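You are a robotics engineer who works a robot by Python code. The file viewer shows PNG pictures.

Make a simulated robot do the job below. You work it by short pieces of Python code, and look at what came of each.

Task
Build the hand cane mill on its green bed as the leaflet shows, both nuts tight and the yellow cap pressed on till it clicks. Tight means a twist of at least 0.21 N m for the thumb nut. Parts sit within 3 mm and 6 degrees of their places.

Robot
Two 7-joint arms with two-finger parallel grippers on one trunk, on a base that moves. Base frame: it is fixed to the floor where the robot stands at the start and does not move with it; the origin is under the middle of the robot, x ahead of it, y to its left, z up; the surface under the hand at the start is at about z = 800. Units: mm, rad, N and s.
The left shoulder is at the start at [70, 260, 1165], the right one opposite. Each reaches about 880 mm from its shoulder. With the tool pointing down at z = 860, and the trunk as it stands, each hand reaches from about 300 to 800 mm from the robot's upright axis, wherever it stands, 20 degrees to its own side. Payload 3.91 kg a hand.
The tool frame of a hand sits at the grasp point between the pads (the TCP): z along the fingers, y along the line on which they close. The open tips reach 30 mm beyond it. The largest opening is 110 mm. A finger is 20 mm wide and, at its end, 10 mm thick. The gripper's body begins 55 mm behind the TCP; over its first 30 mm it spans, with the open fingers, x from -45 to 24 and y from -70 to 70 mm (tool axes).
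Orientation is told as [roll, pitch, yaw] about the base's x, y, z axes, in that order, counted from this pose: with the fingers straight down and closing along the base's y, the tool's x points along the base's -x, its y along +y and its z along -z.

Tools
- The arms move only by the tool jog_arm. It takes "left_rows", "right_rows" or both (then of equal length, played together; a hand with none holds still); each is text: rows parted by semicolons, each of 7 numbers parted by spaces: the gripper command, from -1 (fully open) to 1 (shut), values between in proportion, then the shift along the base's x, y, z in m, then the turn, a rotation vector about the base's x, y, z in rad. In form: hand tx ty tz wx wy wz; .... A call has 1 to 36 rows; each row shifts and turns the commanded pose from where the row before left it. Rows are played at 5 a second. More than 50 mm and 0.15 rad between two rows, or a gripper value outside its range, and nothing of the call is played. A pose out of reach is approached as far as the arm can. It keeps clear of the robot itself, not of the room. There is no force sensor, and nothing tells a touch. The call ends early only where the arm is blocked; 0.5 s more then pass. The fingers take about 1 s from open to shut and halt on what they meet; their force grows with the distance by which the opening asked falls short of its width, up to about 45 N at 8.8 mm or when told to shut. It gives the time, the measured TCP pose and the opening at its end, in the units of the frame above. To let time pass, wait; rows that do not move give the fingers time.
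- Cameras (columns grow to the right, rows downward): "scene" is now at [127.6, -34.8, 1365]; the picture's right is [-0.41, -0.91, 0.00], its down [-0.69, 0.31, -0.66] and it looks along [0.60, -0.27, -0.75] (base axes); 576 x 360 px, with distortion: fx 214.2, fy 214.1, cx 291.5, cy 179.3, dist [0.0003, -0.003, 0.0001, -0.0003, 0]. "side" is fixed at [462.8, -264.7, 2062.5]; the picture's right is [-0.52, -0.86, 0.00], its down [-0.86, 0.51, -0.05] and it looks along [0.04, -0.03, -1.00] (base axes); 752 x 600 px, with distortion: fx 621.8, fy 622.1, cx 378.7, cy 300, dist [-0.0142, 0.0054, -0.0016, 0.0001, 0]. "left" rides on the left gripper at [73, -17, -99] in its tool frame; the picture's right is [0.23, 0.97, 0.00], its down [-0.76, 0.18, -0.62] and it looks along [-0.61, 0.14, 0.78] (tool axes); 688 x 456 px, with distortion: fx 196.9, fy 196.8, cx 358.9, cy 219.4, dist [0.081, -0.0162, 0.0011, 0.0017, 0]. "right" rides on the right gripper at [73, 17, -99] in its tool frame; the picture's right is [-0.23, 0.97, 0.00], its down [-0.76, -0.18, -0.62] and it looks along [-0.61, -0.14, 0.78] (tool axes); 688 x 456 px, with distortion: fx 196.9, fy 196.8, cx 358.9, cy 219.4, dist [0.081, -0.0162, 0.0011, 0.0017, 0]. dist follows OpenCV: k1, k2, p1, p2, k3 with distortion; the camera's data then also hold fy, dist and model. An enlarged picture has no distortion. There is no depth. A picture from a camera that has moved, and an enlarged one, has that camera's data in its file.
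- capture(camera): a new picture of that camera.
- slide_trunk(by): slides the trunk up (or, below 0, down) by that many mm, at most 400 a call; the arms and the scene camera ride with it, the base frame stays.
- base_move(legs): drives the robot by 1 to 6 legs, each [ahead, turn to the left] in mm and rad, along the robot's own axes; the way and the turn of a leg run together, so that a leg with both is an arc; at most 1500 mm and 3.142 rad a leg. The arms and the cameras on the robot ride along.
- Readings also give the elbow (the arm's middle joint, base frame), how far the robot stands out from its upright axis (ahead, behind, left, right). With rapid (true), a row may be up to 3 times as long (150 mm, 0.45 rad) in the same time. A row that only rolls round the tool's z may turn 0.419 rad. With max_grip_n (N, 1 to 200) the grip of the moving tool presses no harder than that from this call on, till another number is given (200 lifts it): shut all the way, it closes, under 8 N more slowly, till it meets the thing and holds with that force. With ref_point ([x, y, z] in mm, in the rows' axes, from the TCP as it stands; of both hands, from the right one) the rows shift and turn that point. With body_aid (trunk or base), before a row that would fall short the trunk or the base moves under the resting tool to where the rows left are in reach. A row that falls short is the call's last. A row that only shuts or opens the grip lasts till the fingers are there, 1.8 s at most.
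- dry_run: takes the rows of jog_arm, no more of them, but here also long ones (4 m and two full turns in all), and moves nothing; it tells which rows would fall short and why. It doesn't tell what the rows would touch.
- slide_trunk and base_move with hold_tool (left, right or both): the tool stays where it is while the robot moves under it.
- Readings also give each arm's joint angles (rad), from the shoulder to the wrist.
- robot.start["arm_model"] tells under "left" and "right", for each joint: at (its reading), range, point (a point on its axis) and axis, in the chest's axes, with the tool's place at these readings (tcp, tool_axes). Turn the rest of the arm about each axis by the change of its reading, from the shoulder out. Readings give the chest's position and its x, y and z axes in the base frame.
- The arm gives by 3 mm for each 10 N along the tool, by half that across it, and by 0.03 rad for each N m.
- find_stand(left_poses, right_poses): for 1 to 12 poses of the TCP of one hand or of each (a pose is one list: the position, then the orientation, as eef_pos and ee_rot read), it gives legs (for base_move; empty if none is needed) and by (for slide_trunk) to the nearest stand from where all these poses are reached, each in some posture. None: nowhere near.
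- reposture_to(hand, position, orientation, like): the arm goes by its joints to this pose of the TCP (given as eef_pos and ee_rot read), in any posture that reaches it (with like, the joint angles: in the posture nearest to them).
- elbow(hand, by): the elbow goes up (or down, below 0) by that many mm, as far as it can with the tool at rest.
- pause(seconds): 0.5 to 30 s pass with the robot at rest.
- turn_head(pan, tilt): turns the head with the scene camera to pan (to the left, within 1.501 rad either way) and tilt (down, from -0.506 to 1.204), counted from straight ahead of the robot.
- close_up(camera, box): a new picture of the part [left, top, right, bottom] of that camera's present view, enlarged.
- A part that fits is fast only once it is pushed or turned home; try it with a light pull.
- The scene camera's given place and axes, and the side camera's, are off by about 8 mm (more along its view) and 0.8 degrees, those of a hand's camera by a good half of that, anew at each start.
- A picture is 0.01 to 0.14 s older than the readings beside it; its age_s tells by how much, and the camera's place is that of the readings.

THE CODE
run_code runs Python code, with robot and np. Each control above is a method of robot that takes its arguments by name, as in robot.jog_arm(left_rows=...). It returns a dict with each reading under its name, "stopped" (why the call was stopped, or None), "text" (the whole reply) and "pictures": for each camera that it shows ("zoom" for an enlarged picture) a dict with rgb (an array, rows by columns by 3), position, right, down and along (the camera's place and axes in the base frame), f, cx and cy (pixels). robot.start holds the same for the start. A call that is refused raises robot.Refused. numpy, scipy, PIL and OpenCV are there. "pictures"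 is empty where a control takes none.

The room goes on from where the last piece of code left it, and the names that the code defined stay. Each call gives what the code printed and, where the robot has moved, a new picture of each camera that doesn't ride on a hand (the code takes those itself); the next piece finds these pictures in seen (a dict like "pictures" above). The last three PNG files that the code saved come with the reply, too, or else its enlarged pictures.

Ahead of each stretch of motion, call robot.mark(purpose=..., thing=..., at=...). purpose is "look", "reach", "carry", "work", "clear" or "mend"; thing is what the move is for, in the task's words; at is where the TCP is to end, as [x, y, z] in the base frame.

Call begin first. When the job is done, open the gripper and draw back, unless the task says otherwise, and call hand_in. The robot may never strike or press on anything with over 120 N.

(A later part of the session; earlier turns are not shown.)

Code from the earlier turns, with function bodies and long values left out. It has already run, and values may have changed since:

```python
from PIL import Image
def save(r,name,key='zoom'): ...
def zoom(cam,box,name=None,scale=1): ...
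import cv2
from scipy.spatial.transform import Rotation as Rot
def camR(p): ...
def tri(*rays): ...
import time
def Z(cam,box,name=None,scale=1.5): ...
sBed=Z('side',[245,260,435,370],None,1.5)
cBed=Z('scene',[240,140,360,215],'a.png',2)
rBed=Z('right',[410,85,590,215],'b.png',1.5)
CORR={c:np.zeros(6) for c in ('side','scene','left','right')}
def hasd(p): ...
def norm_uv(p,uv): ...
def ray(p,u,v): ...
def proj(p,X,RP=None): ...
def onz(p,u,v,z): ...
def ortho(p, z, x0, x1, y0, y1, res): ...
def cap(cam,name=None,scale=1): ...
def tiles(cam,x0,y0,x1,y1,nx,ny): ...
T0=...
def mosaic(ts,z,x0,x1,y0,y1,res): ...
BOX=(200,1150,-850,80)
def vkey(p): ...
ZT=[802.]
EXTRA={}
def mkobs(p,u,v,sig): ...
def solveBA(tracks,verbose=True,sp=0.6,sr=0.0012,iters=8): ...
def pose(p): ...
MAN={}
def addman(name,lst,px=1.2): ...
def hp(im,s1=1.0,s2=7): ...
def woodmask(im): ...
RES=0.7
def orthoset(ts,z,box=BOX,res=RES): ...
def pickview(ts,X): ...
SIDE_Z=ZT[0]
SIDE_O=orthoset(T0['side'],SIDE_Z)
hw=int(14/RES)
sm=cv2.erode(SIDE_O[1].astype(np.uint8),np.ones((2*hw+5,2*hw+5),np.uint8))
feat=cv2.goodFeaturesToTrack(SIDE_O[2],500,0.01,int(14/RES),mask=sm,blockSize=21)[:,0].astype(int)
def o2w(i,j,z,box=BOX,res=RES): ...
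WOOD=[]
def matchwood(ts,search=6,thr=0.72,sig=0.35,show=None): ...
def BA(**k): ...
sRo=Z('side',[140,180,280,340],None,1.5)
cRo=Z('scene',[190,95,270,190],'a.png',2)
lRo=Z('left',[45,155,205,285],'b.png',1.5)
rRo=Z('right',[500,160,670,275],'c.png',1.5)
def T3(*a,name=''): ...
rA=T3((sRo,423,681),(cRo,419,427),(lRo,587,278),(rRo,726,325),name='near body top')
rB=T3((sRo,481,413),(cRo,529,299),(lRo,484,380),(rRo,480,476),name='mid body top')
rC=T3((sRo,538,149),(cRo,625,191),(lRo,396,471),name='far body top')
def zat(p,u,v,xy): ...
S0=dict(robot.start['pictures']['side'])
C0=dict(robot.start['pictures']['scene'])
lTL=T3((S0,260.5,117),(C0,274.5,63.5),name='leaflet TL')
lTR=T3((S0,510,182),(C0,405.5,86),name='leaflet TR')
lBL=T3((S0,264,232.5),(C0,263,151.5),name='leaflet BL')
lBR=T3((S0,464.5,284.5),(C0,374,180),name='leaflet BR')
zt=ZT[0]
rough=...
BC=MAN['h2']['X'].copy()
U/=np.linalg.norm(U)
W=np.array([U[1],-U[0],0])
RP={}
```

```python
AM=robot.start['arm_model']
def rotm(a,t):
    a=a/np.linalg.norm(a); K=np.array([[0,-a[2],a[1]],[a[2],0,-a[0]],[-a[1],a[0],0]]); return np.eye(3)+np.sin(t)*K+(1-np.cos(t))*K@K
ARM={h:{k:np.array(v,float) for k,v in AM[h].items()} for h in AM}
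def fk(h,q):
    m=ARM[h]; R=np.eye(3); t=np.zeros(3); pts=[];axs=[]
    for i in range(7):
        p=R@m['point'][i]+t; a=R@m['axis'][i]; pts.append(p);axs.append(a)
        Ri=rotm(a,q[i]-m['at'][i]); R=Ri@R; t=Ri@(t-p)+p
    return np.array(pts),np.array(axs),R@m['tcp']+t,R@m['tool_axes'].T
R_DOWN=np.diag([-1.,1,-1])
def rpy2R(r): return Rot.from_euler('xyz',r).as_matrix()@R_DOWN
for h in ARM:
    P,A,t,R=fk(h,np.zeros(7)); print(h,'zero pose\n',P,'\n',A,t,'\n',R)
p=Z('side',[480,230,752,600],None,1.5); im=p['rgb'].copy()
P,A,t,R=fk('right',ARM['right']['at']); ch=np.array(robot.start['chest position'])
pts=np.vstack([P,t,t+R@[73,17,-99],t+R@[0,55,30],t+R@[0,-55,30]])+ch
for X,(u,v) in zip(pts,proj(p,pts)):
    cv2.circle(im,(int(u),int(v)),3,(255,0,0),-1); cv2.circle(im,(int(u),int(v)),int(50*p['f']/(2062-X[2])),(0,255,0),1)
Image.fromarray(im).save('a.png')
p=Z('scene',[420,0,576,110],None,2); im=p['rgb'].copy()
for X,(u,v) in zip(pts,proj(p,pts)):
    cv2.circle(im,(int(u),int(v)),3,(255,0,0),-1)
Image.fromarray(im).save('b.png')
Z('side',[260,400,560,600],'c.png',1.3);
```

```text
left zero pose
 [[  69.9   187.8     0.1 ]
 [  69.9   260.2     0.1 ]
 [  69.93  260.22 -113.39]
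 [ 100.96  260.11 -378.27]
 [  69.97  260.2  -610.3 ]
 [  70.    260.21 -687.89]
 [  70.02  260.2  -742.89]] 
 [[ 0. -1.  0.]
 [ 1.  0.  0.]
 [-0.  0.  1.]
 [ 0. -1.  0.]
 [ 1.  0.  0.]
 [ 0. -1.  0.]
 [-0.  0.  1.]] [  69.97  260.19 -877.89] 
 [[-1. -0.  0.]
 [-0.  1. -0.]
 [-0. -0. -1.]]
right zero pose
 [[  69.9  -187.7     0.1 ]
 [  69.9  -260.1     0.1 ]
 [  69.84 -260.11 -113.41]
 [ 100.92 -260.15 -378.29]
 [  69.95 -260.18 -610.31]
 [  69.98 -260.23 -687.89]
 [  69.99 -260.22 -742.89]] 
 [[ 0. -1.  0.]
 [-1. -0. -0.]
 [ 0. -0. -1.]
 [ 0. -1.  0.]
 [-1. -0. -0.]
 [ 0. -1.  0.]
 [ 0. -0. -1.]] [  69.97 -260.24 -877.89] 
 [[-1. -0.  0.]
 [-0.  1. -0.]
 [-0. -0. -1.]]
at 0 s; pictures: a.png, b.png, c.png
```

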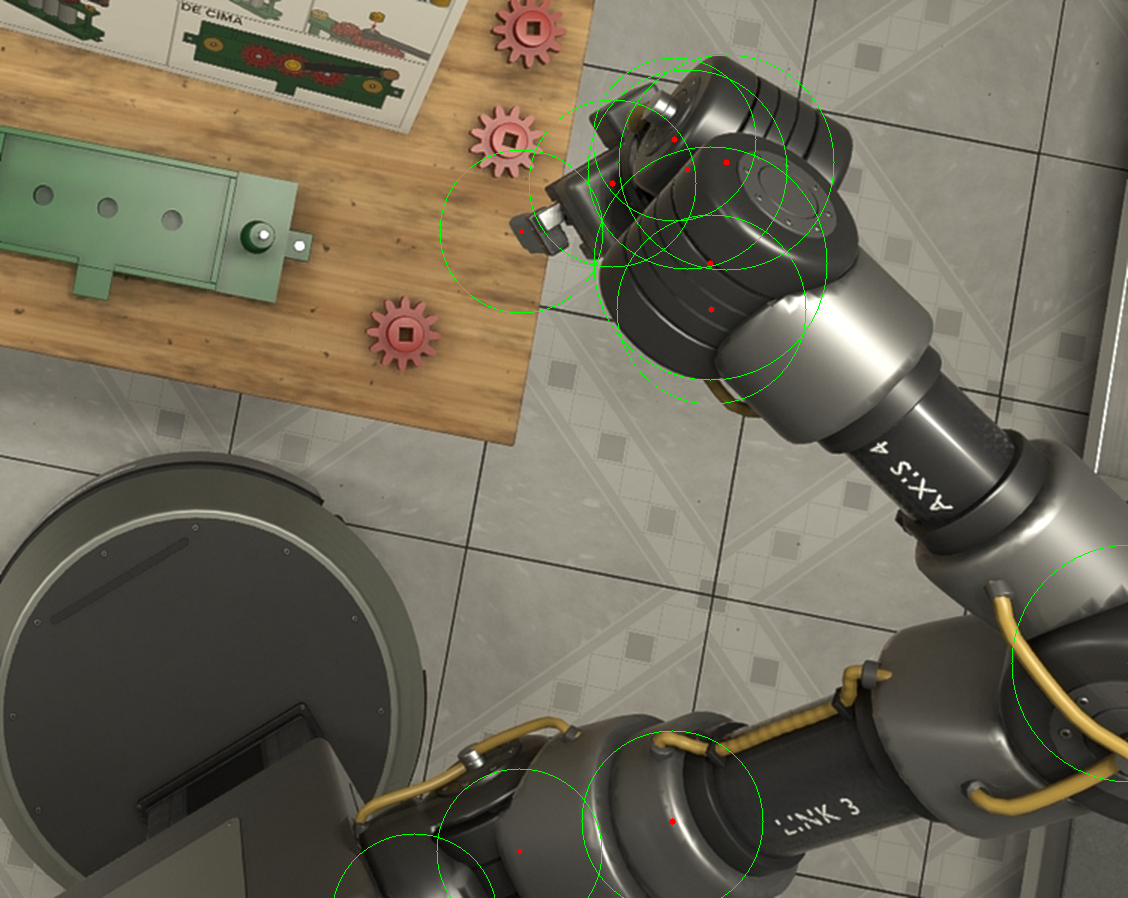

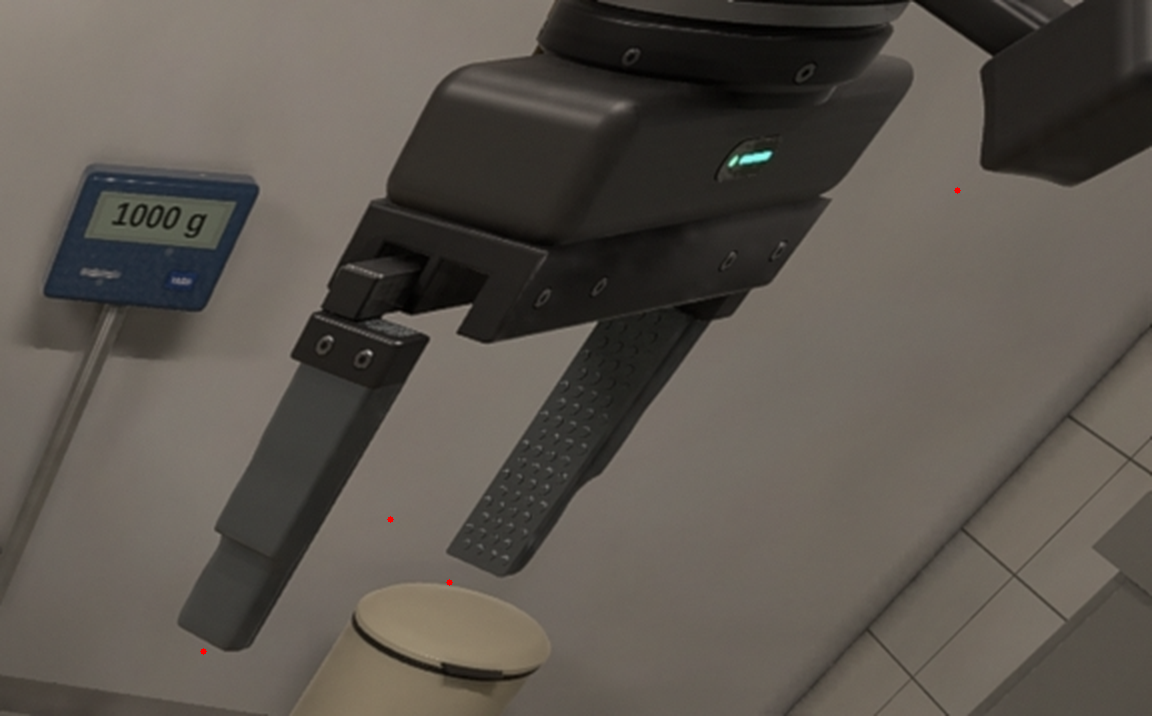

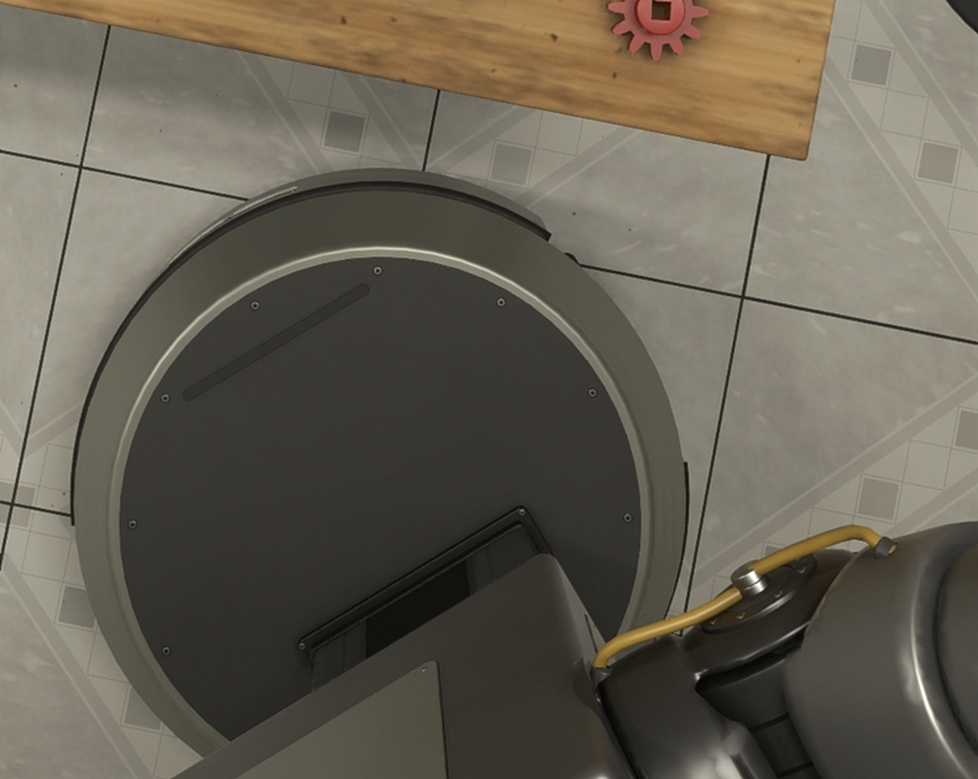

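```python
def ik(h,q,t,R,null=None,iters=60,lim=0.03):
    lo=ARM[h]['range'][:,0]+lim; hi=ARM[h]['range'][:,1]-lim; q=np.array(q,float)
    for it in range(iters):
        P,A,t0,R0=fk(h,q)
        e=np.r_[(t-t0)/300,Rot.from_matrix(R@R0.T).as_rotvec()]
        if np.abs(e).max()<3e-4 and (null is None): return q,True
        J=np.vstack([np.cross(A,t0-P).T/300,A.T])
        free=np.ones(7)
        for _ in range(3):
            Jf=J*free; dq=Jf.T@np.linalg.solve(Jf@Jf.T+1e-4*np.eye(6),e)
            b=((q>=hi)&(dq>0))|((q<=lo)&(dq<0))
            if not b.any(): break
            free[b]=0
        dq*=min(1,0.4/(np.abs(dq).max()+1e-9)); q=np.clip(q+dq,lo,hi)
    return q,np.abs(e).max()<1e-3
def manifold(h,t,R,q0,step=0.08,n=60):
    q,ok=ik(h,q0,t,R)
    if not ok: return []
    out=[q]
    lo=ARM[h]['range'][:,0]+.03; hi=ARM[h]['range'][:,1]-.03
    for sg in (1,-1):
        q=out[0] if sg==1 else qs; qs=out[0] if sg==1 else qs; prev=None; seq=[]
        for i in range(n):
            P,A,t0,R0=fk(h,q); J=np.vstack([np.cross(A,t0-P).T/300,A.T]); v=np.linalg.svd(J)[2][-1]
            if prev is None: v=v*sg*np.sign(v[1] if abs(v[1])>1e-6 else 1)
            elif v@prev<0: v=-v
            prev=v; qn=q+v*step
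            if (qn[:6]<lo[:6]).any() or (qn[:6]>hi[:6]).any(): break
            qn,ok=ik(h,qn,t,R,iters=6)
            if not ok: break
            q=qn; seq.append(q)
        out=out+seq if sg==1 else seq[::-1]+out
    return out
lBL2=onz(S0,264,232.5,zt); lBR2=onz(S0,464.5,284.5,zt)
LEAF=np.array([(1-b)*((1-a)*lBL2+a*lBR2)+b*((1-a)*lTL+a*lTR) for a in np.linspace(0,1,45) for b in np.linspace(0,1,25)])
def segd(Q,a,b):
    d=b-a; s=np.clip((Q-a)@d/(d@d+1e-9),0,1); return np.linalg.norm(Q-a-s[:,None]*d,axis=1).min()
def boxd(Q,t,R,lo,hi):
    L=(Q-t)@R; return np.linalg.norm(np.maximum(np.maximum(np.array(lo)-L,L-np.array(hi)),0),axis=1).min()
def clear(h,q,chest,Rc=np.eye(3),Q=None,detail=False):
    Q=(LEAF if Q is None else Q); Q=(Q-chest)@Rc; P,A,t,R=fk(h,q)
    sy=17 if h=='right' else -17
    d=dict(upper=segd(Q,P[1],P[3])-65,fore=segd(Q,P[3],P[4])-48,j5=segd(Q,P[4]-25*A[4],P[4]+25*A[4])-52,j6=segd(Q,P[5]-25*A[5],P[5]+25*A[5])-45,
      flange=segd(Q,P[5],t-95*R[:,2])-48,body=boxd(Q,t,R,[-45,-72,-110],[28,72,-55]),cam=boxd(Q,t,R,[40,sy-30,-150],[110,sy+30,-92]),fing=boxd(Q,t,R,[-12,-70,-55],[12,70,30]))
    return d if detail else min(d.values())
def Rz(a): return rotm(np.array([0,0,1.]),a)
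hb=np.arctan2(W[1],W[0])
TG={'plate':(np.r_[RP['plate'][:2],836],hb+np.pi/2),'nut1':(np.r_[RP['nut1'][:2],836],hb+np.pi/2),'nut1b':(np.r_[RP['nut1'][:2],836],hb+np.pi),'nut2':(np.r_[RP['nut2'][:2],836],hb+np.pi/2),'crank':(np.r_[(RP['hub']*.6+RP['knob']*.4)[:2],836],hb+np.pi/2),
 'rC':(np.r_[rC[:2],960],hb),'rA':(np.r_[rA[:2],960],hb),'bed':(np.r_[BC[:2],960],hb),'bedhi':(np.r_[BC[:2],1080],hb),'sR':(np.r_[MAN['sR']['X'][:2],965],hb),'sL':(np.r_[MAN['sL']['X'][:2],965],hb),'g1':(np.r_[RP['gear1'][:2],845],hb)}
def evalstand(x,y,hd,zc,names=TG):
    ch=np.array([x,y,zc]); Rc=Rz(hd); s=''
    for k in names:
        X,yaw=TG[k]; ms=[]
        for q0 in (ARM['right']['at'],[0.6,0.9,-0.3,1.3,-0.6,0.3,0.],[0.3,1.4,0.2,1.0,-1.2,0.,1.]):
            ms=manifold('right',Rc.T@(X-ch),Rc.T@Rz(yaw)@R_DOWN,q0,step=0.15,n=25)
            if ms: break
        if not ms: s+=f'{k}:-- '; continue
        c=[clear('right',q,ch,Rc) for q in ms]
        s+=f'{k}:{min(c):.0f}..{max(c):.0f}({len(ms)}) '
    print(x,y,hd,zc,s)
t0=time.time()
for x,y in ((280,0),(330,-30)):
    for zc in (1250,1330,1410): evalstand(x,y,0,zc)
print(time.time()-t0)
```

```text
280 0 0 1250 plate:-47..32(26) nut1:13..47(13) nut1b:14..46(13) nut2:58..83(21) crank:24..52(16) rC:-- rA:-- bed:-- bedhi:-- sR:-- sL:-- g1:-- 
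280 0 0 1330 plate:-47..32(22) nut1:-47..51(42) nut1b:-47..51(36) nut2:-8..79(44) crank:9..56(21) rC:-- rA:-- bed:-- bedhi:-- sR:-- sL:-- g1:153..153(21) 
280 0 0 1410 plate:-- nut1:-45..47(43) nut1b:-46..47(36) nut2:38..60(17) crank:-47..55(43) rC:50..50(21) rA:200..200(2) bed:90..107(3) bedhi:-- sR:-- sL:-- g1:153..153(32) 
330 -30 0 1250 plate:11..108(14) nut1:11..57(13) nut1b:11..57(13) nut2:55..74(32) crank:40..49(7) rC:-- rA:-- bed:-- bedhi:-- sR:-- sL:-- g1:-- 
330 -30 0 1330 plate:-47..110(42) nut1:4..64(17) nut1b:7..65(16) nut2:62..95(26) crank:34..66(21) rC:-- rA:-- bed:-- bedhi:-- sR:-- sL:-- g1:153..153(1) 
330 -30 0 1410 plate:-29..72(26) nut1:-46..67(42) nut1b:-46..66(37) nut2:-3..92(41) crank:-45..68(43) rC:50..50(12) rA:-- bed:34..159(25) bedhi:-- sR:-- sL:-- g1:116..153(21) 
11.837096214294434
at 0 s; pictures: none, as the robot has not moved
```

```python
def vrot(a,t):
    K=np.array([[0,-a[2],a[1]],[a[2],0,-a[0]],[-a[1],a[0],0]],float); return np.eye(3)+np.sin(t)[:,None,None]*K+(1-np.cos(t))[:,None,None]*(K@K)
rng=np.random.default_rng(0); N=3000000
rg=ARM['right']['range']; q=rng.uniform(rg[:4,0],rg[:4,1],(N,4))
R3=vrot([0,-1,0],q[:,0])@vrot([-1,0,0],q[:,1])@vrot([0,0,-1],q[:,2]); R4=R3@vrot([0,-1,0],q[:,3])
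S=np.array([69.9,-260.1,0]); E=S+R3@np.array([31,0,-378.3]); P5=E+R4@np.array([-31,0,-232.])
d=-R4[:,2,:]  # world down in link4 frame
q5=np.arctan2(-d[:,1],-d[:,2]); 
R5=R4@vrot([-1,0,0],q5); d5=-R5[:,2,:]; q6=np.arctan2(d5[:,0],-d5[:,2])
P6=P5+R5@np.array([0,0,-77.6]); TC=P6+[0,0,-190]
Q=np.c_[q,q5,q6]; mg=np.minimum(Q-rg[:6,0],rg[:6,1]-Q).min(1)
ok=(mg>0)&(TC[:,0]>50)&(TC[:,2]<100)&(TC[:,2]>-650)
SM=dict(Q=Q[ok],E=E[ok],P5=P5[ok],P6=P6[ok],T=TC[ok],mg=mg[ok],A5=R4[ok][:,:,0],A6=R5[ok][:,:,1]); del R3,R4,R5
print(ok.sum(), fk('right',np.r_[SM['Q'][0],0])[2:],SM['T'][0])
rows=[]
for zz in (-50,-150,-250,-350,-450,-550):
    m=np.abs(SM['T'][:,2]-zz)<15; g=np.zeros((45,70))
    i=((900-SM['T'][m,0])/20).astype(int); j=((500-SM['T'][m,1])/20).astype(int); k=(i>=0)&(i<45)&(j>=0)&(j<70)
    np.maximum.at(g,(i[k],j[k]),SM['mg'][m][k]+0.05)
    im=cv2.applyColorMap((np.clip(g/0.6,0,1)*255).astype(np.uint8),cv2.COLORMAP_VIRIDIS)[...,::-1]; im=np.ascontiguousarray(cv2.resize(np.ascontiguousarray(im),None,fx=7,fy=7,interpolation=0))
    for x in range(0,900,100): cv2.line(im,(0,int((900-x)*.35)),(490,int((900-x)*.35)),(128,128,128),1)
    for y in range(-800,500,100): cv2.line(im,(int((500-y)*.35),0),(int((500-y)*.35),315),(255,255,255) if y==0 else (128,128,128),1)
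    cv2.circle(im,(int(760*.35),int(830*.35)),4,(255,0,0),-1); cv2.putText(im,str(zz),(5,20),0,.7,(255,255,255),2); rows.append(im)
Image.fromarray(np.vstack([np.hstack(rows[:3]),np.hstack(rows[3:])])).save('a.png')
```

```text
608422 (array([ 624.03, -541.2 , -312.41]), array([[-0.19, -0.98, -0.  ],
       [-0.98,  0.19, -0.  ],
       [ 0.  , -0.  , -1.  ]])) [ 623.84 -541.27 -312.44]
at 0 s; pictures: a.png
```

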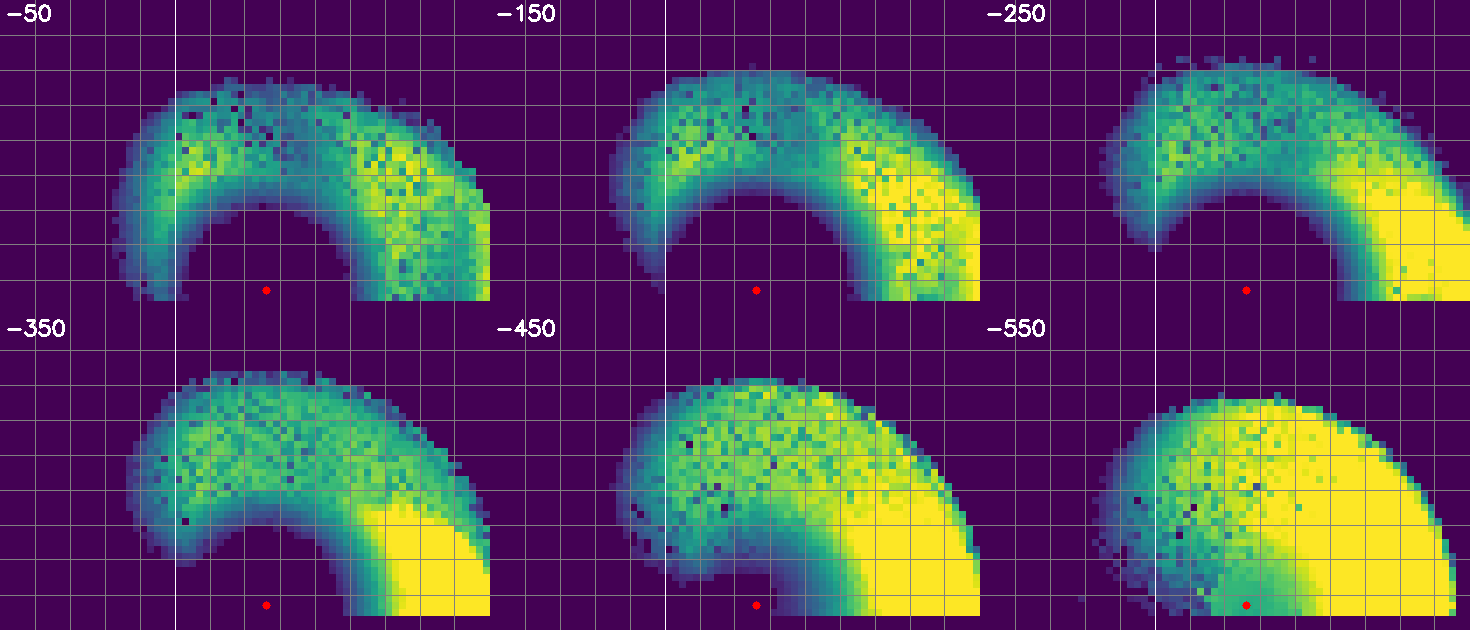

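```python
for nm,(u,v) in dict(legFR=(349,306),legFL=(238,270)).items():
    X=onz(C0,u,v,0); print(nm,X,'w,u %.0f %.0f'%(X@W,X@U))
Z('scene',[170,180,430,330],'a.png',2)
rel=SM['T']-S
for zz in range(-250,-601,-50):
    m=(np.abs(rel[:,2]-zz)<10)&(np.abs(np.arctan2(rel[:,1],rel[:,0]))<0.5)
    r=np.hypot(rel[m,0],rel[m,1]); print(zz,[(mm,int(r[SM['mg'][m]>mm].min()),int(r[SM['mg'][m]>mm].max())) for mm in (0.02,0.15,0.25)])
cur=np.array(robot.start['right_eef_pos'])
def emu(pts,stand,zc):
    rows=[];p=cur.copy();y0=0; x,y,hd=stand
    for X,yaw in pts:
        Xr=Rz(-hd)@(np.array(X,float)-[x,y,zc-1164.4]); d=(Xr-p)/1000; rows.append('-1 %.4f %.4f %.4f 0 0 %.4f'%(*d,yaw-hd-y0)); p=Xr;y0=yaw-hd
    r=robot.dry_run(right_rows='; '.join(rows)); return r
h1,h2,h3=[MAN[k]['X'] for k in ('h1','h2','h3')]
def at(X,z): return np.r_[X[:2],z]
r=emu([(at(rC,1090),-.5),(at(rC,965),-.5),(at(rC,1110),-.5),(at(h2,1050),-.5),(at(h2,965),-.5),(at(h2,1050),-.5),(at(rA,1050),-.5),(at(rA,965),-.5),(at(rA,1050),-.5),(at(h3,1000),-.7),(at(h3,965),-.7),(at(h3,1030),-.7)],(175,0,0),1410)
print(r)
print(robot.find_stand(right_poses=[[*at(rC,965),0,0,-.5],[*at(rC,1100),0,0,-.5],[*at(rA,965),0,0,-.5],[*at(h3,965),0,0,-.7],[*at(h3,1060),0,0,-.7],[*at(h1,1060),0,0,-.7]]))
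```

```text
legFR [ 244.59 -432.66    0.  ] w,u 471 -159
legFL [683.34  81.26   0.  ] w,u 455 516
-250 [(0.02, 281, 686), (0.15, 320, 635), (0.25, 346, 622)]
-300 [(0.02, 263, 682), (0.15, 303, 680), (0.25, 336, 627)]
-350 [(0.02, 240, 671), (0.15, 280, 668), (0.25, 312, 668)]
-400 [(0.02, 190, 660), (0.15, 246, 659), (0.25, 277, 657)]
-450 [(0.02, 128, 642), (0.15, 188, 642), (0.25, 236, 639)]
-500 [(0.02, 6, 620), (0.15, 68, 620), (0.25, 158, 616)]
-550 [(0.02, 1, 594), (0.15, 1, 594), (0.25, 3, 593)]
-600 [(0.02, 5, 561), (0.15, 5, 558), (0.25, 5, 557)]
{'stopped': None, 'text': 'right hand would fall short: row 1, 2, 3, 4, 5, 6, 7, 8, 9, 10, 11, 12 (row 1: joint 1, 2 at its end (1 is at the shoulder); short by 231.0 mm and 0.209 rad; another posture of the arm reaches the last pose; with body_aid the robot looks for a place from which the rows are in reach)', 'right hand would fall short': 'row 1, 2, 3, 4, 5, 6, 7, 8, 9, 10, 11, 12 (row 1: joint 1, 2 at its end (1 is at the shoulder); short by 231.0 mm and 0.209 rad; another posture of the arm reaches the last pose; with body_aid the robot looks for a place from which the rows are in reach)', 'pictures': {}}
{'stopped': None, 'text': 'legs: [[0.0, 0.785], [212.1, 0.0], [0.0, -0.262]]\nby: 100.0', 'legs': [[0.0, 0.785], [212.1, 0.0], [0.0, -0.262]], 'by': 100.0, 'pictures': {}}
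at 0 s; pictures: scene, side, a.png
```

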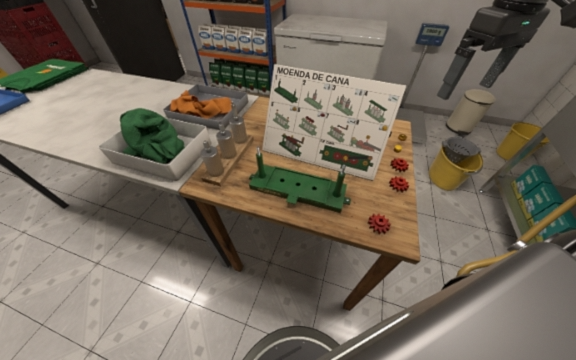

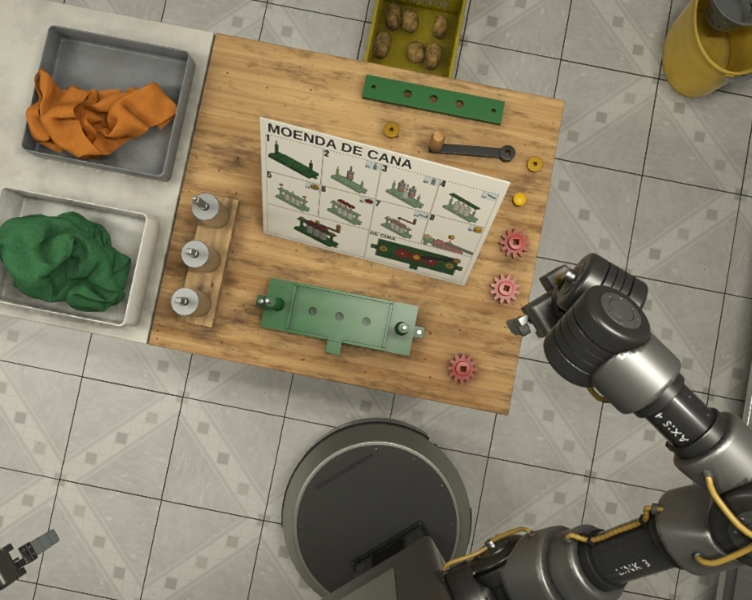

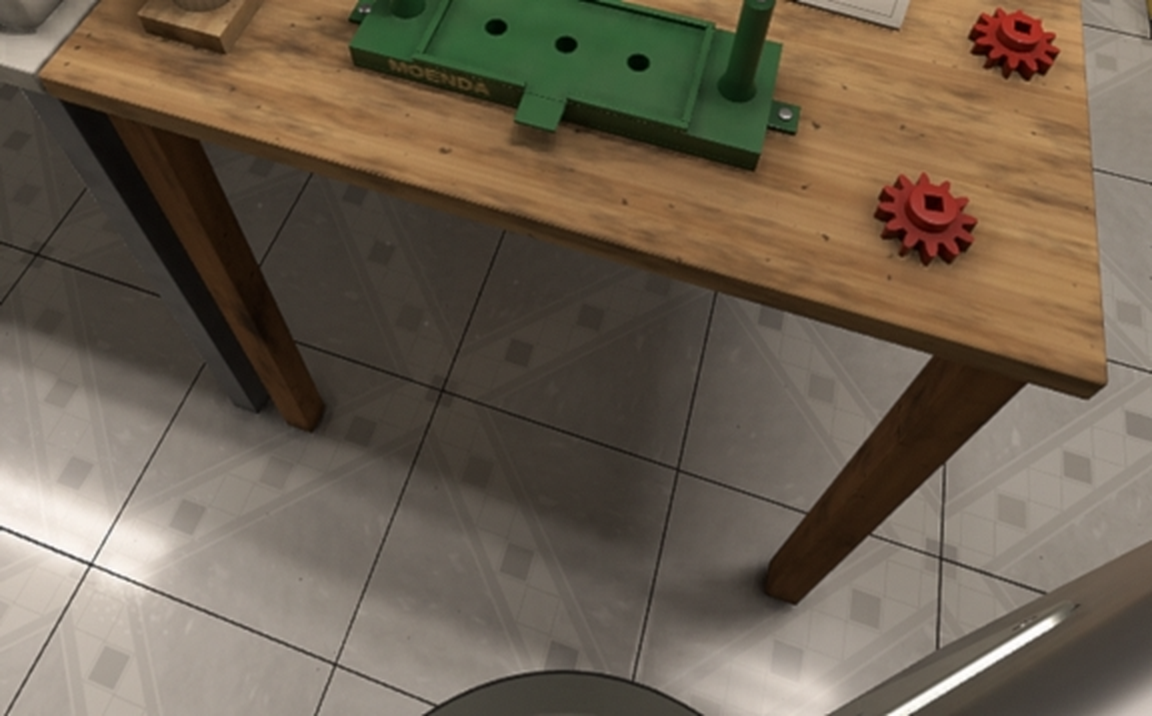

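```python
from scipy.spatial import cKDTree
KD=cKDTree(SM['T'])
def fam(X,stand,zc,yaw=0,rad=22,show=True,name=''):
    x,y,hd=stand; ch=np.array([x,y,zc]); Xr=Rz(-hd)@(np.array(X,float)-ch)
    idx=np.array(KD.query_ball_point(Xr,rad))
    if len(idx)==0: print(name,'none'); return
    Qs=SM['Q'][idx]; mg=SM['mg'][idx]
    lab=(Qs[:,1]>np.pi/2)*2+(Qs[:,4]>0)*1
    print(name,'rel',Xr)
    for l in np.unique(lab):
        m=np.nonzero(lab==l)[0]; b=m[mg[m].argmax()]
        q7,ok=ik('right',np.r_[Qs[b],0],Xr,Rz(yaw-hd)@R_DOWN)
        print('    fam',l,'n',len(m),'mg %.2f'%mg[b],q7,ok,'elbow',SM['E'][idx[b]].round(),'clear %.0f'%clear('right',q7,ch,Rz(hd)))
for nm,X,st,yw in [('rC',at(rC,965),(175,0,0),-.5),('rChi',at(rC,1100),(175,0,0),-.5),('rA',at(rA,965),(175,0,0),-.5),('h2',at(h2,965),(175,0,0),-.5),('h3',at(h3,965),(175,0,0),-.7),('h3hi',at(h3,1030),(175,0,0),-.7),
   ('plate',at(RP['plate'],836),(330,0,0),.8),('platehi',at(RP['plate'],1130),(330,0,0),.8),('nut1',at(RP['nut1'],836),(330,0,0),.8),('nut2',at(RP['nut2'],836),(200,0,0),.8),('sR',at(MAN['sR']['X'],965),(100,0,0),0),('g1',at(RP['gear1'],845),(100,0,0),0),('g3',at(RP['gear3'],845),(100,0,0),0)]:
    fam(X,st,1390,yw,name=nm)
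```

```text
rC rel [ 660.38 -125.84 -425.  ]
    fam 0 n 73 mg 0.34 [ 1.35 -0.19 -2.25  0.27 -1.14  0.53  2.73] True elbow [ 442. -218.  -61.] clear 45
    fam 1 n 54 mg 0.17 [ 1.33 -0.21  2.21  0.18  1.14  0.6  -1.26] True elbow [ 430. -205. -107.] clear 45
rChi rel [ 660.38 -125.84 -290.  ]
    fam 0 n 38 mg 0.29 [ 1.83 -0.05 -2.54  1.03 -0.77  0.68 -2.96] True elbow [ 446. -242.   48.] clear 102
    fam 1 n 11 mg 0.07 [ 1.51 -0.15  2.4   0.06  1.44  0.83 -1.07] False elbow [ 444. -207.  -36.] clear 101
rA rel [ 525.9    -5.67 -425.  ]
    fam 0 n 18 mg 0.30 [ 1.67 -0.25 -2.54  1.33 -0.61  0.3  -2.53] True elbow [ 440. -197.  -57.] clear 189
h2 rel [ 361.77 -234.21 -425.  ]
    fam 0 n 22 mg 0.38 [ 1.56  0.5  -2.3   2.18 -0.93 -0.4  -2.67] True elbow [ 402. -437.  -49.] clear 148
h3 rel [ 325.78 -274.49 -425.  ]
    fam 0 n 38 mg 0.28 [ 1.44  0.7  -2.16  2.28 -1.09 -0.51 -2.53] True elbow [ 369. -485.  -66.] clear 156
h3hi rel [ 325.78 -274.49 -360.  ]
    fam 0 n 38 mg 0.14 [ 1.64  0.69 -2.18  2.44 -1.14 -0.38 -2.37] True elbow [ 383. -474.    9.] clear 188
    fam 1 n 2 mg 0.04 [ 1.83 -0.37  2.54  2.43  0.77 -0.42 -2.63] False elbow [ 422. -143.   80.] clear 186
plate rel [ 494.59 -626.06 -554.  ]
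    fam 0 n 89 mg 0.65 [ 0.61  0.61  0.32  0.45 -0.71 -1.15 -0.76] True elbow [ 252. -437. -282.] clear 9
    fam 1 n 54 mg 0.64 [ 0.56  0.53  0.48  0.58 -0.52 -1.28 -0.98] True elbow [ 285. -417. -271.] clear -13
platehi rel [ 494.59 -626.06 -260.  ]
    fam 0 n 16 mg 0.24 [ 1.91  1.08 -2.19  1.19 -1.33  0.26  0.86] True elbow [ 265. -581.   55.] clear 139
    fam 1 n 25 mg 0.44 [2.12 0.5  2.52 1.4  0.38 0.64 1.85] True elbow [ 405. -400.  111.] clear 139
    fam 2 n 31 mg 0.26 [-0.97  2.21  0.31  1.32 -0.91  0.51  1.11] True elbow [ 284. -544.  133.] clear 139
nut1 rel [ 481.2  -518.61 -554.  ]
    fam 0 n 67 mg 0.61 [ 0.97  0.87 -1.58  1.02 -0.96 -0.08  0.9 ] True elbow [ 290. -543. -126.] clear 59
    fam 1 n 47 mg 0.53 [ 0.34  0.22  0.56  1.17 -0.24 -1.58 -1.16] True elbow [ 260. -341. -318.] clear -44
nut2 rel [ 402.63 -734.74 -554.  ]
    fam 0 n 78 mg 0.55 [ 0.62  0.77  0.52  0.17 -0.43 -1.06 -1.3 ] True elbow [ 223. -487. -263.] clear 43
    fam 1 n 24 mg 0.63 [ 0.59  0.76  0.55  0.21 -0.43 -1.09 -1.31] True elbow [ 234. -471. -269.] clear 42
sR rel [ 353.44 -327.16 -425.  ]
    fam 0 n 35 mg 0.41 [ 1.39  0.9  -2.03  2.18 -1.12 -0.42  2.78] True elbow [ 337. -526.  -46.] clear 118
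    fam 1 n 9 mg 0.11 [ 1.68 -0.22  2.54  2.19  0.69 -0.39  2.97] False elbow [ 439. -171.  -13.] clear 118
g1 rel [ 224.38 -390.79 -545.  ]
    fam 0 n 77 mg 0.52 [ 0.41  1.16 -1.38  2.05 -0.84 -0.74  2.12] True elbow [ 168. -590. -160.] clear 130
    fam 1 n 32 mg 0.27 [ 1.21  0.03  2.54  2.05  0.81 -0.73  2.75] True elbow [ 379. -235. -219.] clear 130
g3 rel [ 386.32 -611.4  -545.  ]
    fam 0 n 98 mg 0.71 [ 0.77  1.13 -1.43  1.15 -0.9  -0.06  1.55] True elbow [ 219. -591. -112.] clear 0
    fam 1 n 42 mg 0.43 [ 0.26  0.27  0.74  1.26  0.29 -1.63 -1.06] True elbow [ 241. -383. -316.] clear 0
at 0 s; pictures: none, as the robot has not moved
```

```python
def patch(ts,c,yaw,size,res=0.1,grid=0,z=None):
    # top-down patch centred on c; picture up = direction yaw, right = yaw-90deg
    if isinstance(ts,dict): ts=[ts]
    sw,sh=(size,size) if np.isscalar(size) else size
    nw,nh=int(sw/res)|1,int(sh/res)|1; up=np.array([np.cos(yaw),np.sin(yaw),0]); rt=np.array([np.sin(yaw),-np.cos(yaw),0])
    a,b=np.meshgrid((np.arange(nw)-nw//2)*res,-(np.arange(nh)-nh//2)*res)
    X=np.array(c,float)+a[...,None]*rt+b[...,None]*up
    p=pickview(ts,c)[0]; uv=proj(p,X.reshape(-1,3)).reshape(nh,nw,2).astype(np.float32)
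    im=cv2.remap(p['rgb'],uv[...,0],uv[...,1],cv2.INTER_CUBIC)
    if grid:
        for g in np.arange(-(max(sw,sh)//2//grid)*grid,max(sw,sh)/2,grid):
            col=(255,0,0) if abs(g)<1e-6 else (0,255,255)
            for k in range(0,max(nw,nh),6):
                x=int(round(nw//2+g/res)); y=int(round(nh//2+g/res))
                if 0<=x<nw and k<nh: im[k,x]=col
                if 0<=y<nh and k<nw: im[y,k]=col
    return im
def show(ims,name,cols=None):
    cols=cols or len(ims); h=max(i.shape[0] for i in ims); w=max(i.shape[1] for i in ims)
    out=np.zeros((h*((len(ims)+cols-1)//cols),w*cols,3),np.uint8)
    for k,i in enumerate(ims): out[(k//cols)*h:(k//cols)*h+i.shape[0],(k%cols)*w:(k%cols)*w+i.shape[1]]=i
    Image.fromarray(out).save(name)
show([patch(T0['side'],at(rA,954.2),hb,30,0.07,5),patch(T0['side'],at(rB,954.2),hb,30,0.07,5),patch(T0['side'],at(rC,977.2),hb,30,0.07,5)],'a.png')
pl=Z('side',[360,200,485,300],None,1.5)
src=np.float32([[168,345],[137,493],[836,677],[885,530]])
# use the two tabs' and the front corners for the homography
src=np.float32([[168,345],[137,493],[836,677],[124,412],[893,614],[212,435],[805,592]])
dst=np.float32([[-150,-50],[-150,50],[150,50],[-162,0],[162,0],[-125,0],[125,0]])
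Hh,_=cv2.findHomography(src,dst*3.5+np.float32([650,260]),0)
im=cv2.warpPerspective(pl['rgb'],Hh,(1300,560),flags=cv2.INTER_CUBIC); Image.fromarray(im).save('b.png')
print(cv2.perspectiveTransform(np.float32([[[872,548],[509,514],[380,481],[637,548]]]),Hh)[0]/3.5-np.array([650,260])/3.5)
```

```text
[[144.03 -38.41]
 [  0.57   0.21]
 [-53.73   0.8 ]
 [ 54.53   0.43]]
at 0 s; pictures: a.png, b.png
```

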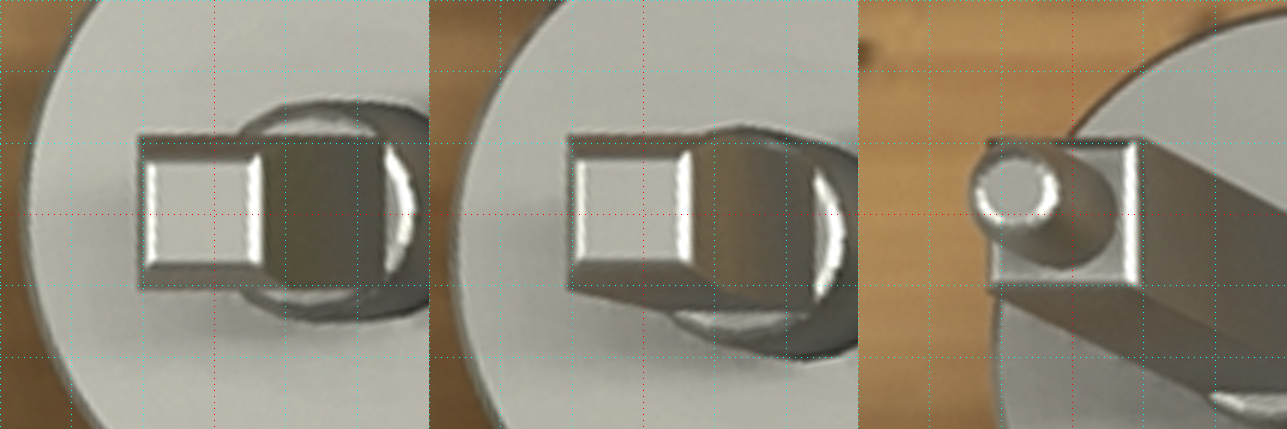

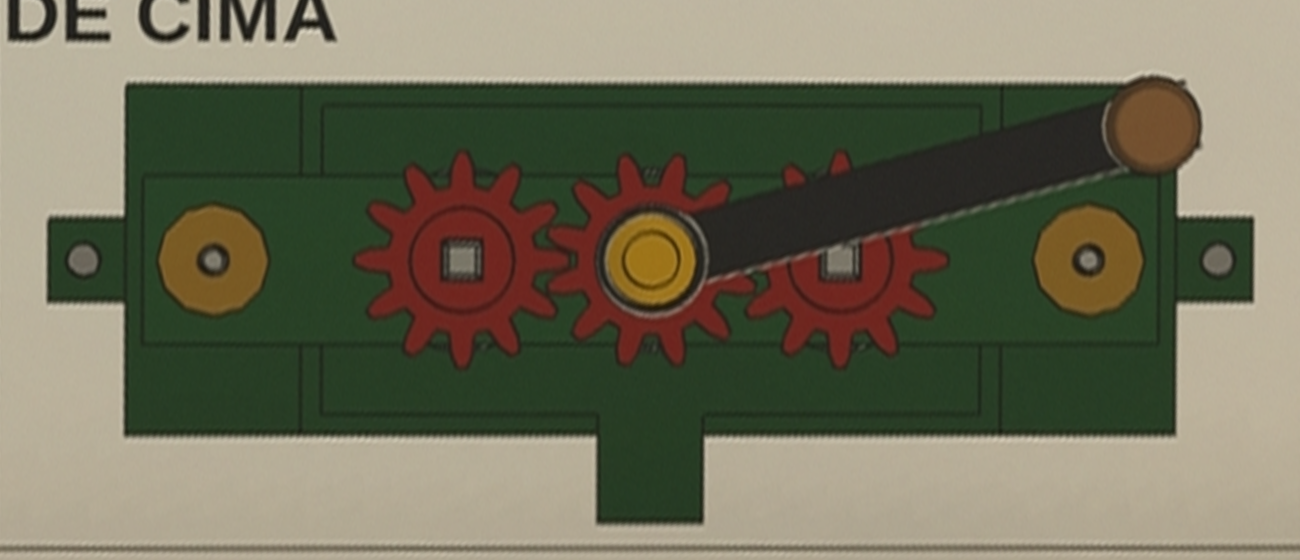

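```python
ST={}
def upd(r,pr=True):
    ST.update({k:v for k,v in r.items() if k not in('pictures','text')})
    if pr: print('t',r.get('clock'),'pos',r['right_eef_pos'],'rot',r['right_ee_rot'],'open',r['right_opening'],'q',r['right_joint angles'],'base',r['robot x, y, heading'],'chest',r['chest position'],'stopped',r['stopped'])
    extra=[l for l in r['text'].split('\n') if l.split(':')[0] not in robot.start]
    if extra: print(extra)
    return r
robot.mark(purpose='reach',thing='middle roller (long shaft)',at=[835,-126,965])
r=upd(robot.slide_trunk(by=215))
r=upd(robot.base_move(legs=[[170,0]]))
print(r['text'])
```

```text
t 3.2 pos [376.4, -508.6, 1393.1] rot [-0.001, -0.001, -0.002] open 109.6 q [-0.089, 2.37, 0.208, 1.854, -1.365, 0.778, 2.063] base [1.1, -0.9, 0.0] chest [0.4, -1.2, 1378.5] stopped None
t 5.2 pos [549.4, -509.9, 1394.2] rot [-0.001, 0.0, -0.002] open 109.6 q [-0.089, 2.372, 0.208, 1.854, -1.367, 0.778, 2.063] base [170.2, 3.4, -0.003] chest [172.6, -0.3, 1378.6] stopped None
clock: 5.2
left_eef_pos: [626.6, 358.0, 1350.6]
left_ee_rot: [-0.001, 0.002, 0.0]
left_opening: 110.0
left_joint angles: [-0.49, 2.461, 0.71, 1.943, -1.248, 0.696, 2.59]
left_elbow: [405.2, 483.3, 1639.4]
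right_eef_pos: [549.4, -509.9, 1394.2]
right_ee_rot: [-0.001, 0.0, -0.002]
right_opening: 109.6
right_joint angles: [-0.089, 2.372, 0.208, 1.854, -1.367, 0.778, 2.063]
right_elbow: [295.4, -518.5, 1652.3]
trunk travel left (down, up): [-889.0, 51.0]
robot x, y, heading: [170.2, 3.4, -0.003]
stands out: [510.0, 284.0, 565.0, 600.0]
chest position: [172.6, -0.3, 1378.6]
chest axes: [[1.0, 0.0001, -0.002], [-0.0001, 1.0, 0.0001], [0.002, -0.0001, 1.0]]
head pan, tilt: [-0.422, 0.853]
at 5 s; pictures: scene, side
```

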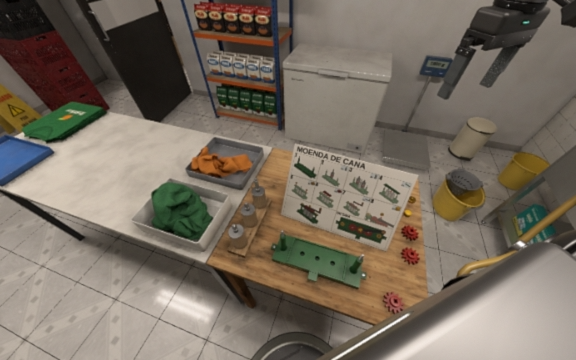

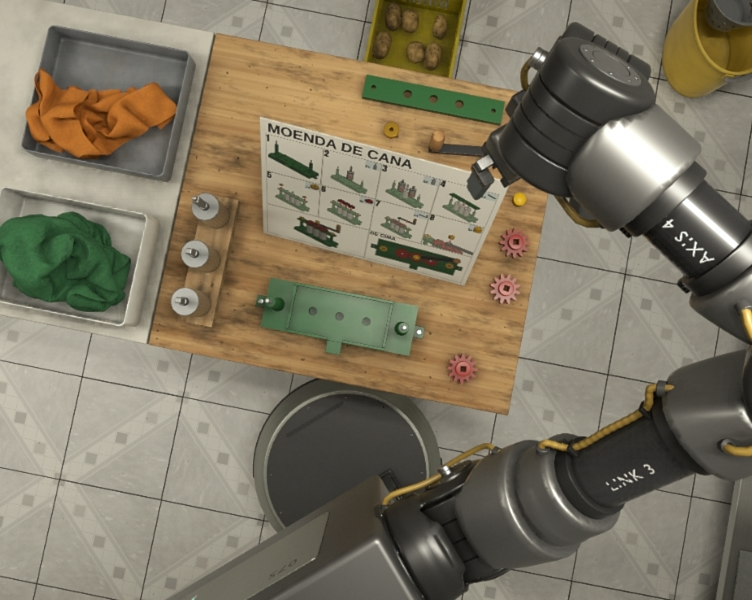

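```python
T1={'scene':tiles('scene',200,140,440,330,3,3),'right':tiles('right',280,0,620,280,3,3)}
for c in T1: matchwood(T1[c],search=8)
BA()
print({k[:4]:np.r_[v[:3]*1e3,v[3:]] for k,v in EXTRA.items()})
YW=hb+np.pi/2
fam([770,-150,1210],(172,0,0),1379,YW,name='pre')
fam([835,-126,1060],(172,0,0),1379,YW,name='above')
```

```text
scene matches 108 median off [-0.29  0.49 -0.  ]
right matches 101 median off [ 0.69 -1.83 -0.  ]
side rot mrad [10.22  7.38 -3.9 ] t [ 4.34 -5.5   0.77] sd [1.08 1.18 2.29] [2.37 2.38 2.85] n 182 med res 0.05
scene rot mrad [ 4.9  -2.35 -4.93] t [-4.26 -2.93 15.11] sd [0.95 1.86 1.88] [2.09 2.02 2.61] n 216 med res 0.10
left rot mrad [ 3.98  3.91 -8.9 ] t [-1.01  1.6  -1.01] sd [1.73 1.93 2.17] [2.21 2.12 2.69] n 45 med res 0.10
right rot mrad [ 0.16 -2.58  7.59] t [ 1.16 -3.66 -2.89] sd [1.03 1.73 1.91] [2.13 2.08 2.65] n 199 med res 0.08
zt 803.75 +- 2.72
{('left', np.float64(379.9), np.float64(342.5), np.float64(1236.8)): array([-0.19,  0.19,  0.54,  0.04, -0.03,  0.06]), ('right', np.float64(302.6), np.float64(-491.6), np.float64(1278.6)): array([-0.14,  0.27, -1.39,  0.42, -0.16, -0.46]), ('scene', np.float64(127.6), np.float64(-34.8), np.float64(1365.0)): array([ 0.23,  0.06, -0.01,  0.06,  0.11,  0.05]), ('right', np.float64(476.6), np.float64(-492.2), np.float64(1492.3)): array([ 0.29, -0.3 ,  0.95, -0.55,  0.24,  0.42]), ('scene', np.float64(300.5), np.float64(-34.8), np.float64(1578.7)): array([-0.29, -0.13,  0.1 ,  0.01, -0.1 , -0.08])}
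pre rel [ 598. -150. -169.]
    fam 0 n 18 mg 0.33 [ 1.9   0.23 -1.87  1.32 -1.44  0.36  1.8 ] True elbow [ 414. -313.  150.] clear 151
above rel [ 663. -126. -319.]
    fam 0 n 46 mg 0.36 [ 1.54 -0.03 -1.85  0.58 -1.39  0.21  1.37] True elbow [ 449. -241.   17.] clear 98
    fam 1 n 30 mg 0.11 [ 1.48 -0.18  2.1   0.06  1.44  0.54 -2.36] False elbow [ 440. -179.  -29.] clear 100
at 5 s; pictures: 092_zoom.png, 093_zoom.png, 094_zoom.png
```

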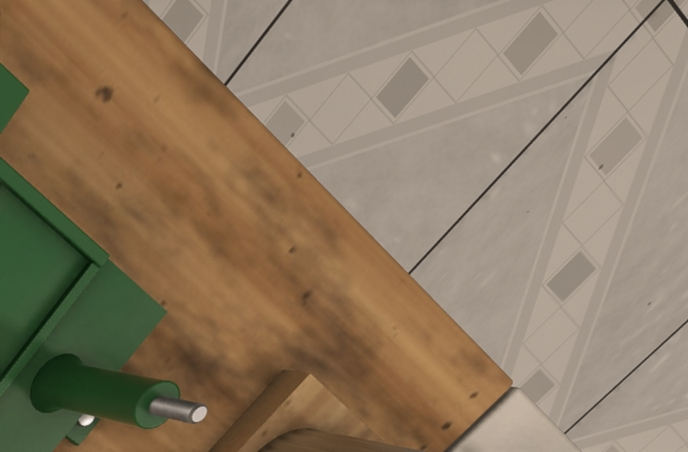

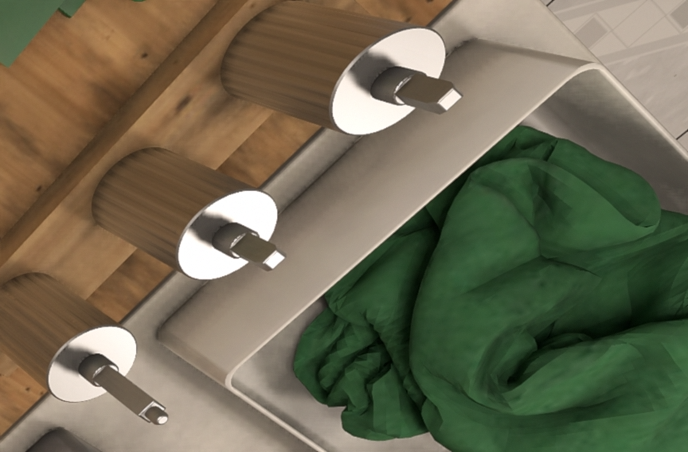

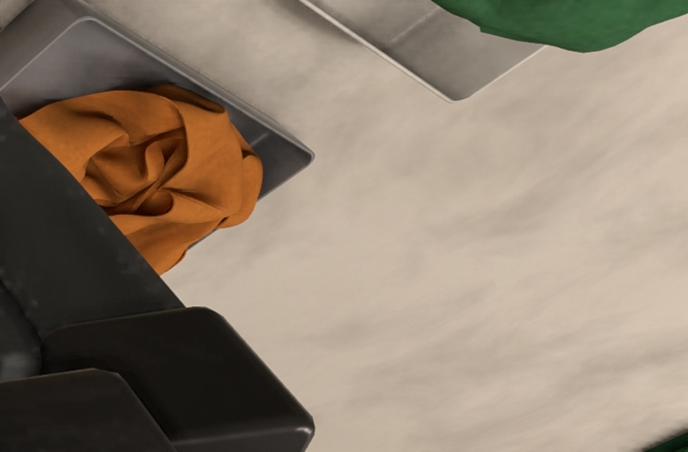

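```python
def blank(): Image.fromarray(np.zeros((8,8,3),np.uint8)).save('z.png')
try:
    r=upd(robot.reposture_to(hand='right',position=[770,-150,1210],orientation=[0,0,float(YW)],like=[1.95,0.15,-2.2,1.38,-1.15,0.55,1.9]))
    cap('right','a.png',1.5)
except robot.Refused as e: print('refused',e)
```

```text
t 10.9 pos [769.5, -150.2, 1210.6] rot [-0.001, 0.003, 0.844] open 109.6 q [2.009, 0.194, -2.11, 1.377, -1.215, 0.504, 1.885] base [170.1, 3.4, -0.003] chest [170.5, -0.5, 1379.1] stopped None
at 11 s; pictures: scene, side, a.png
```

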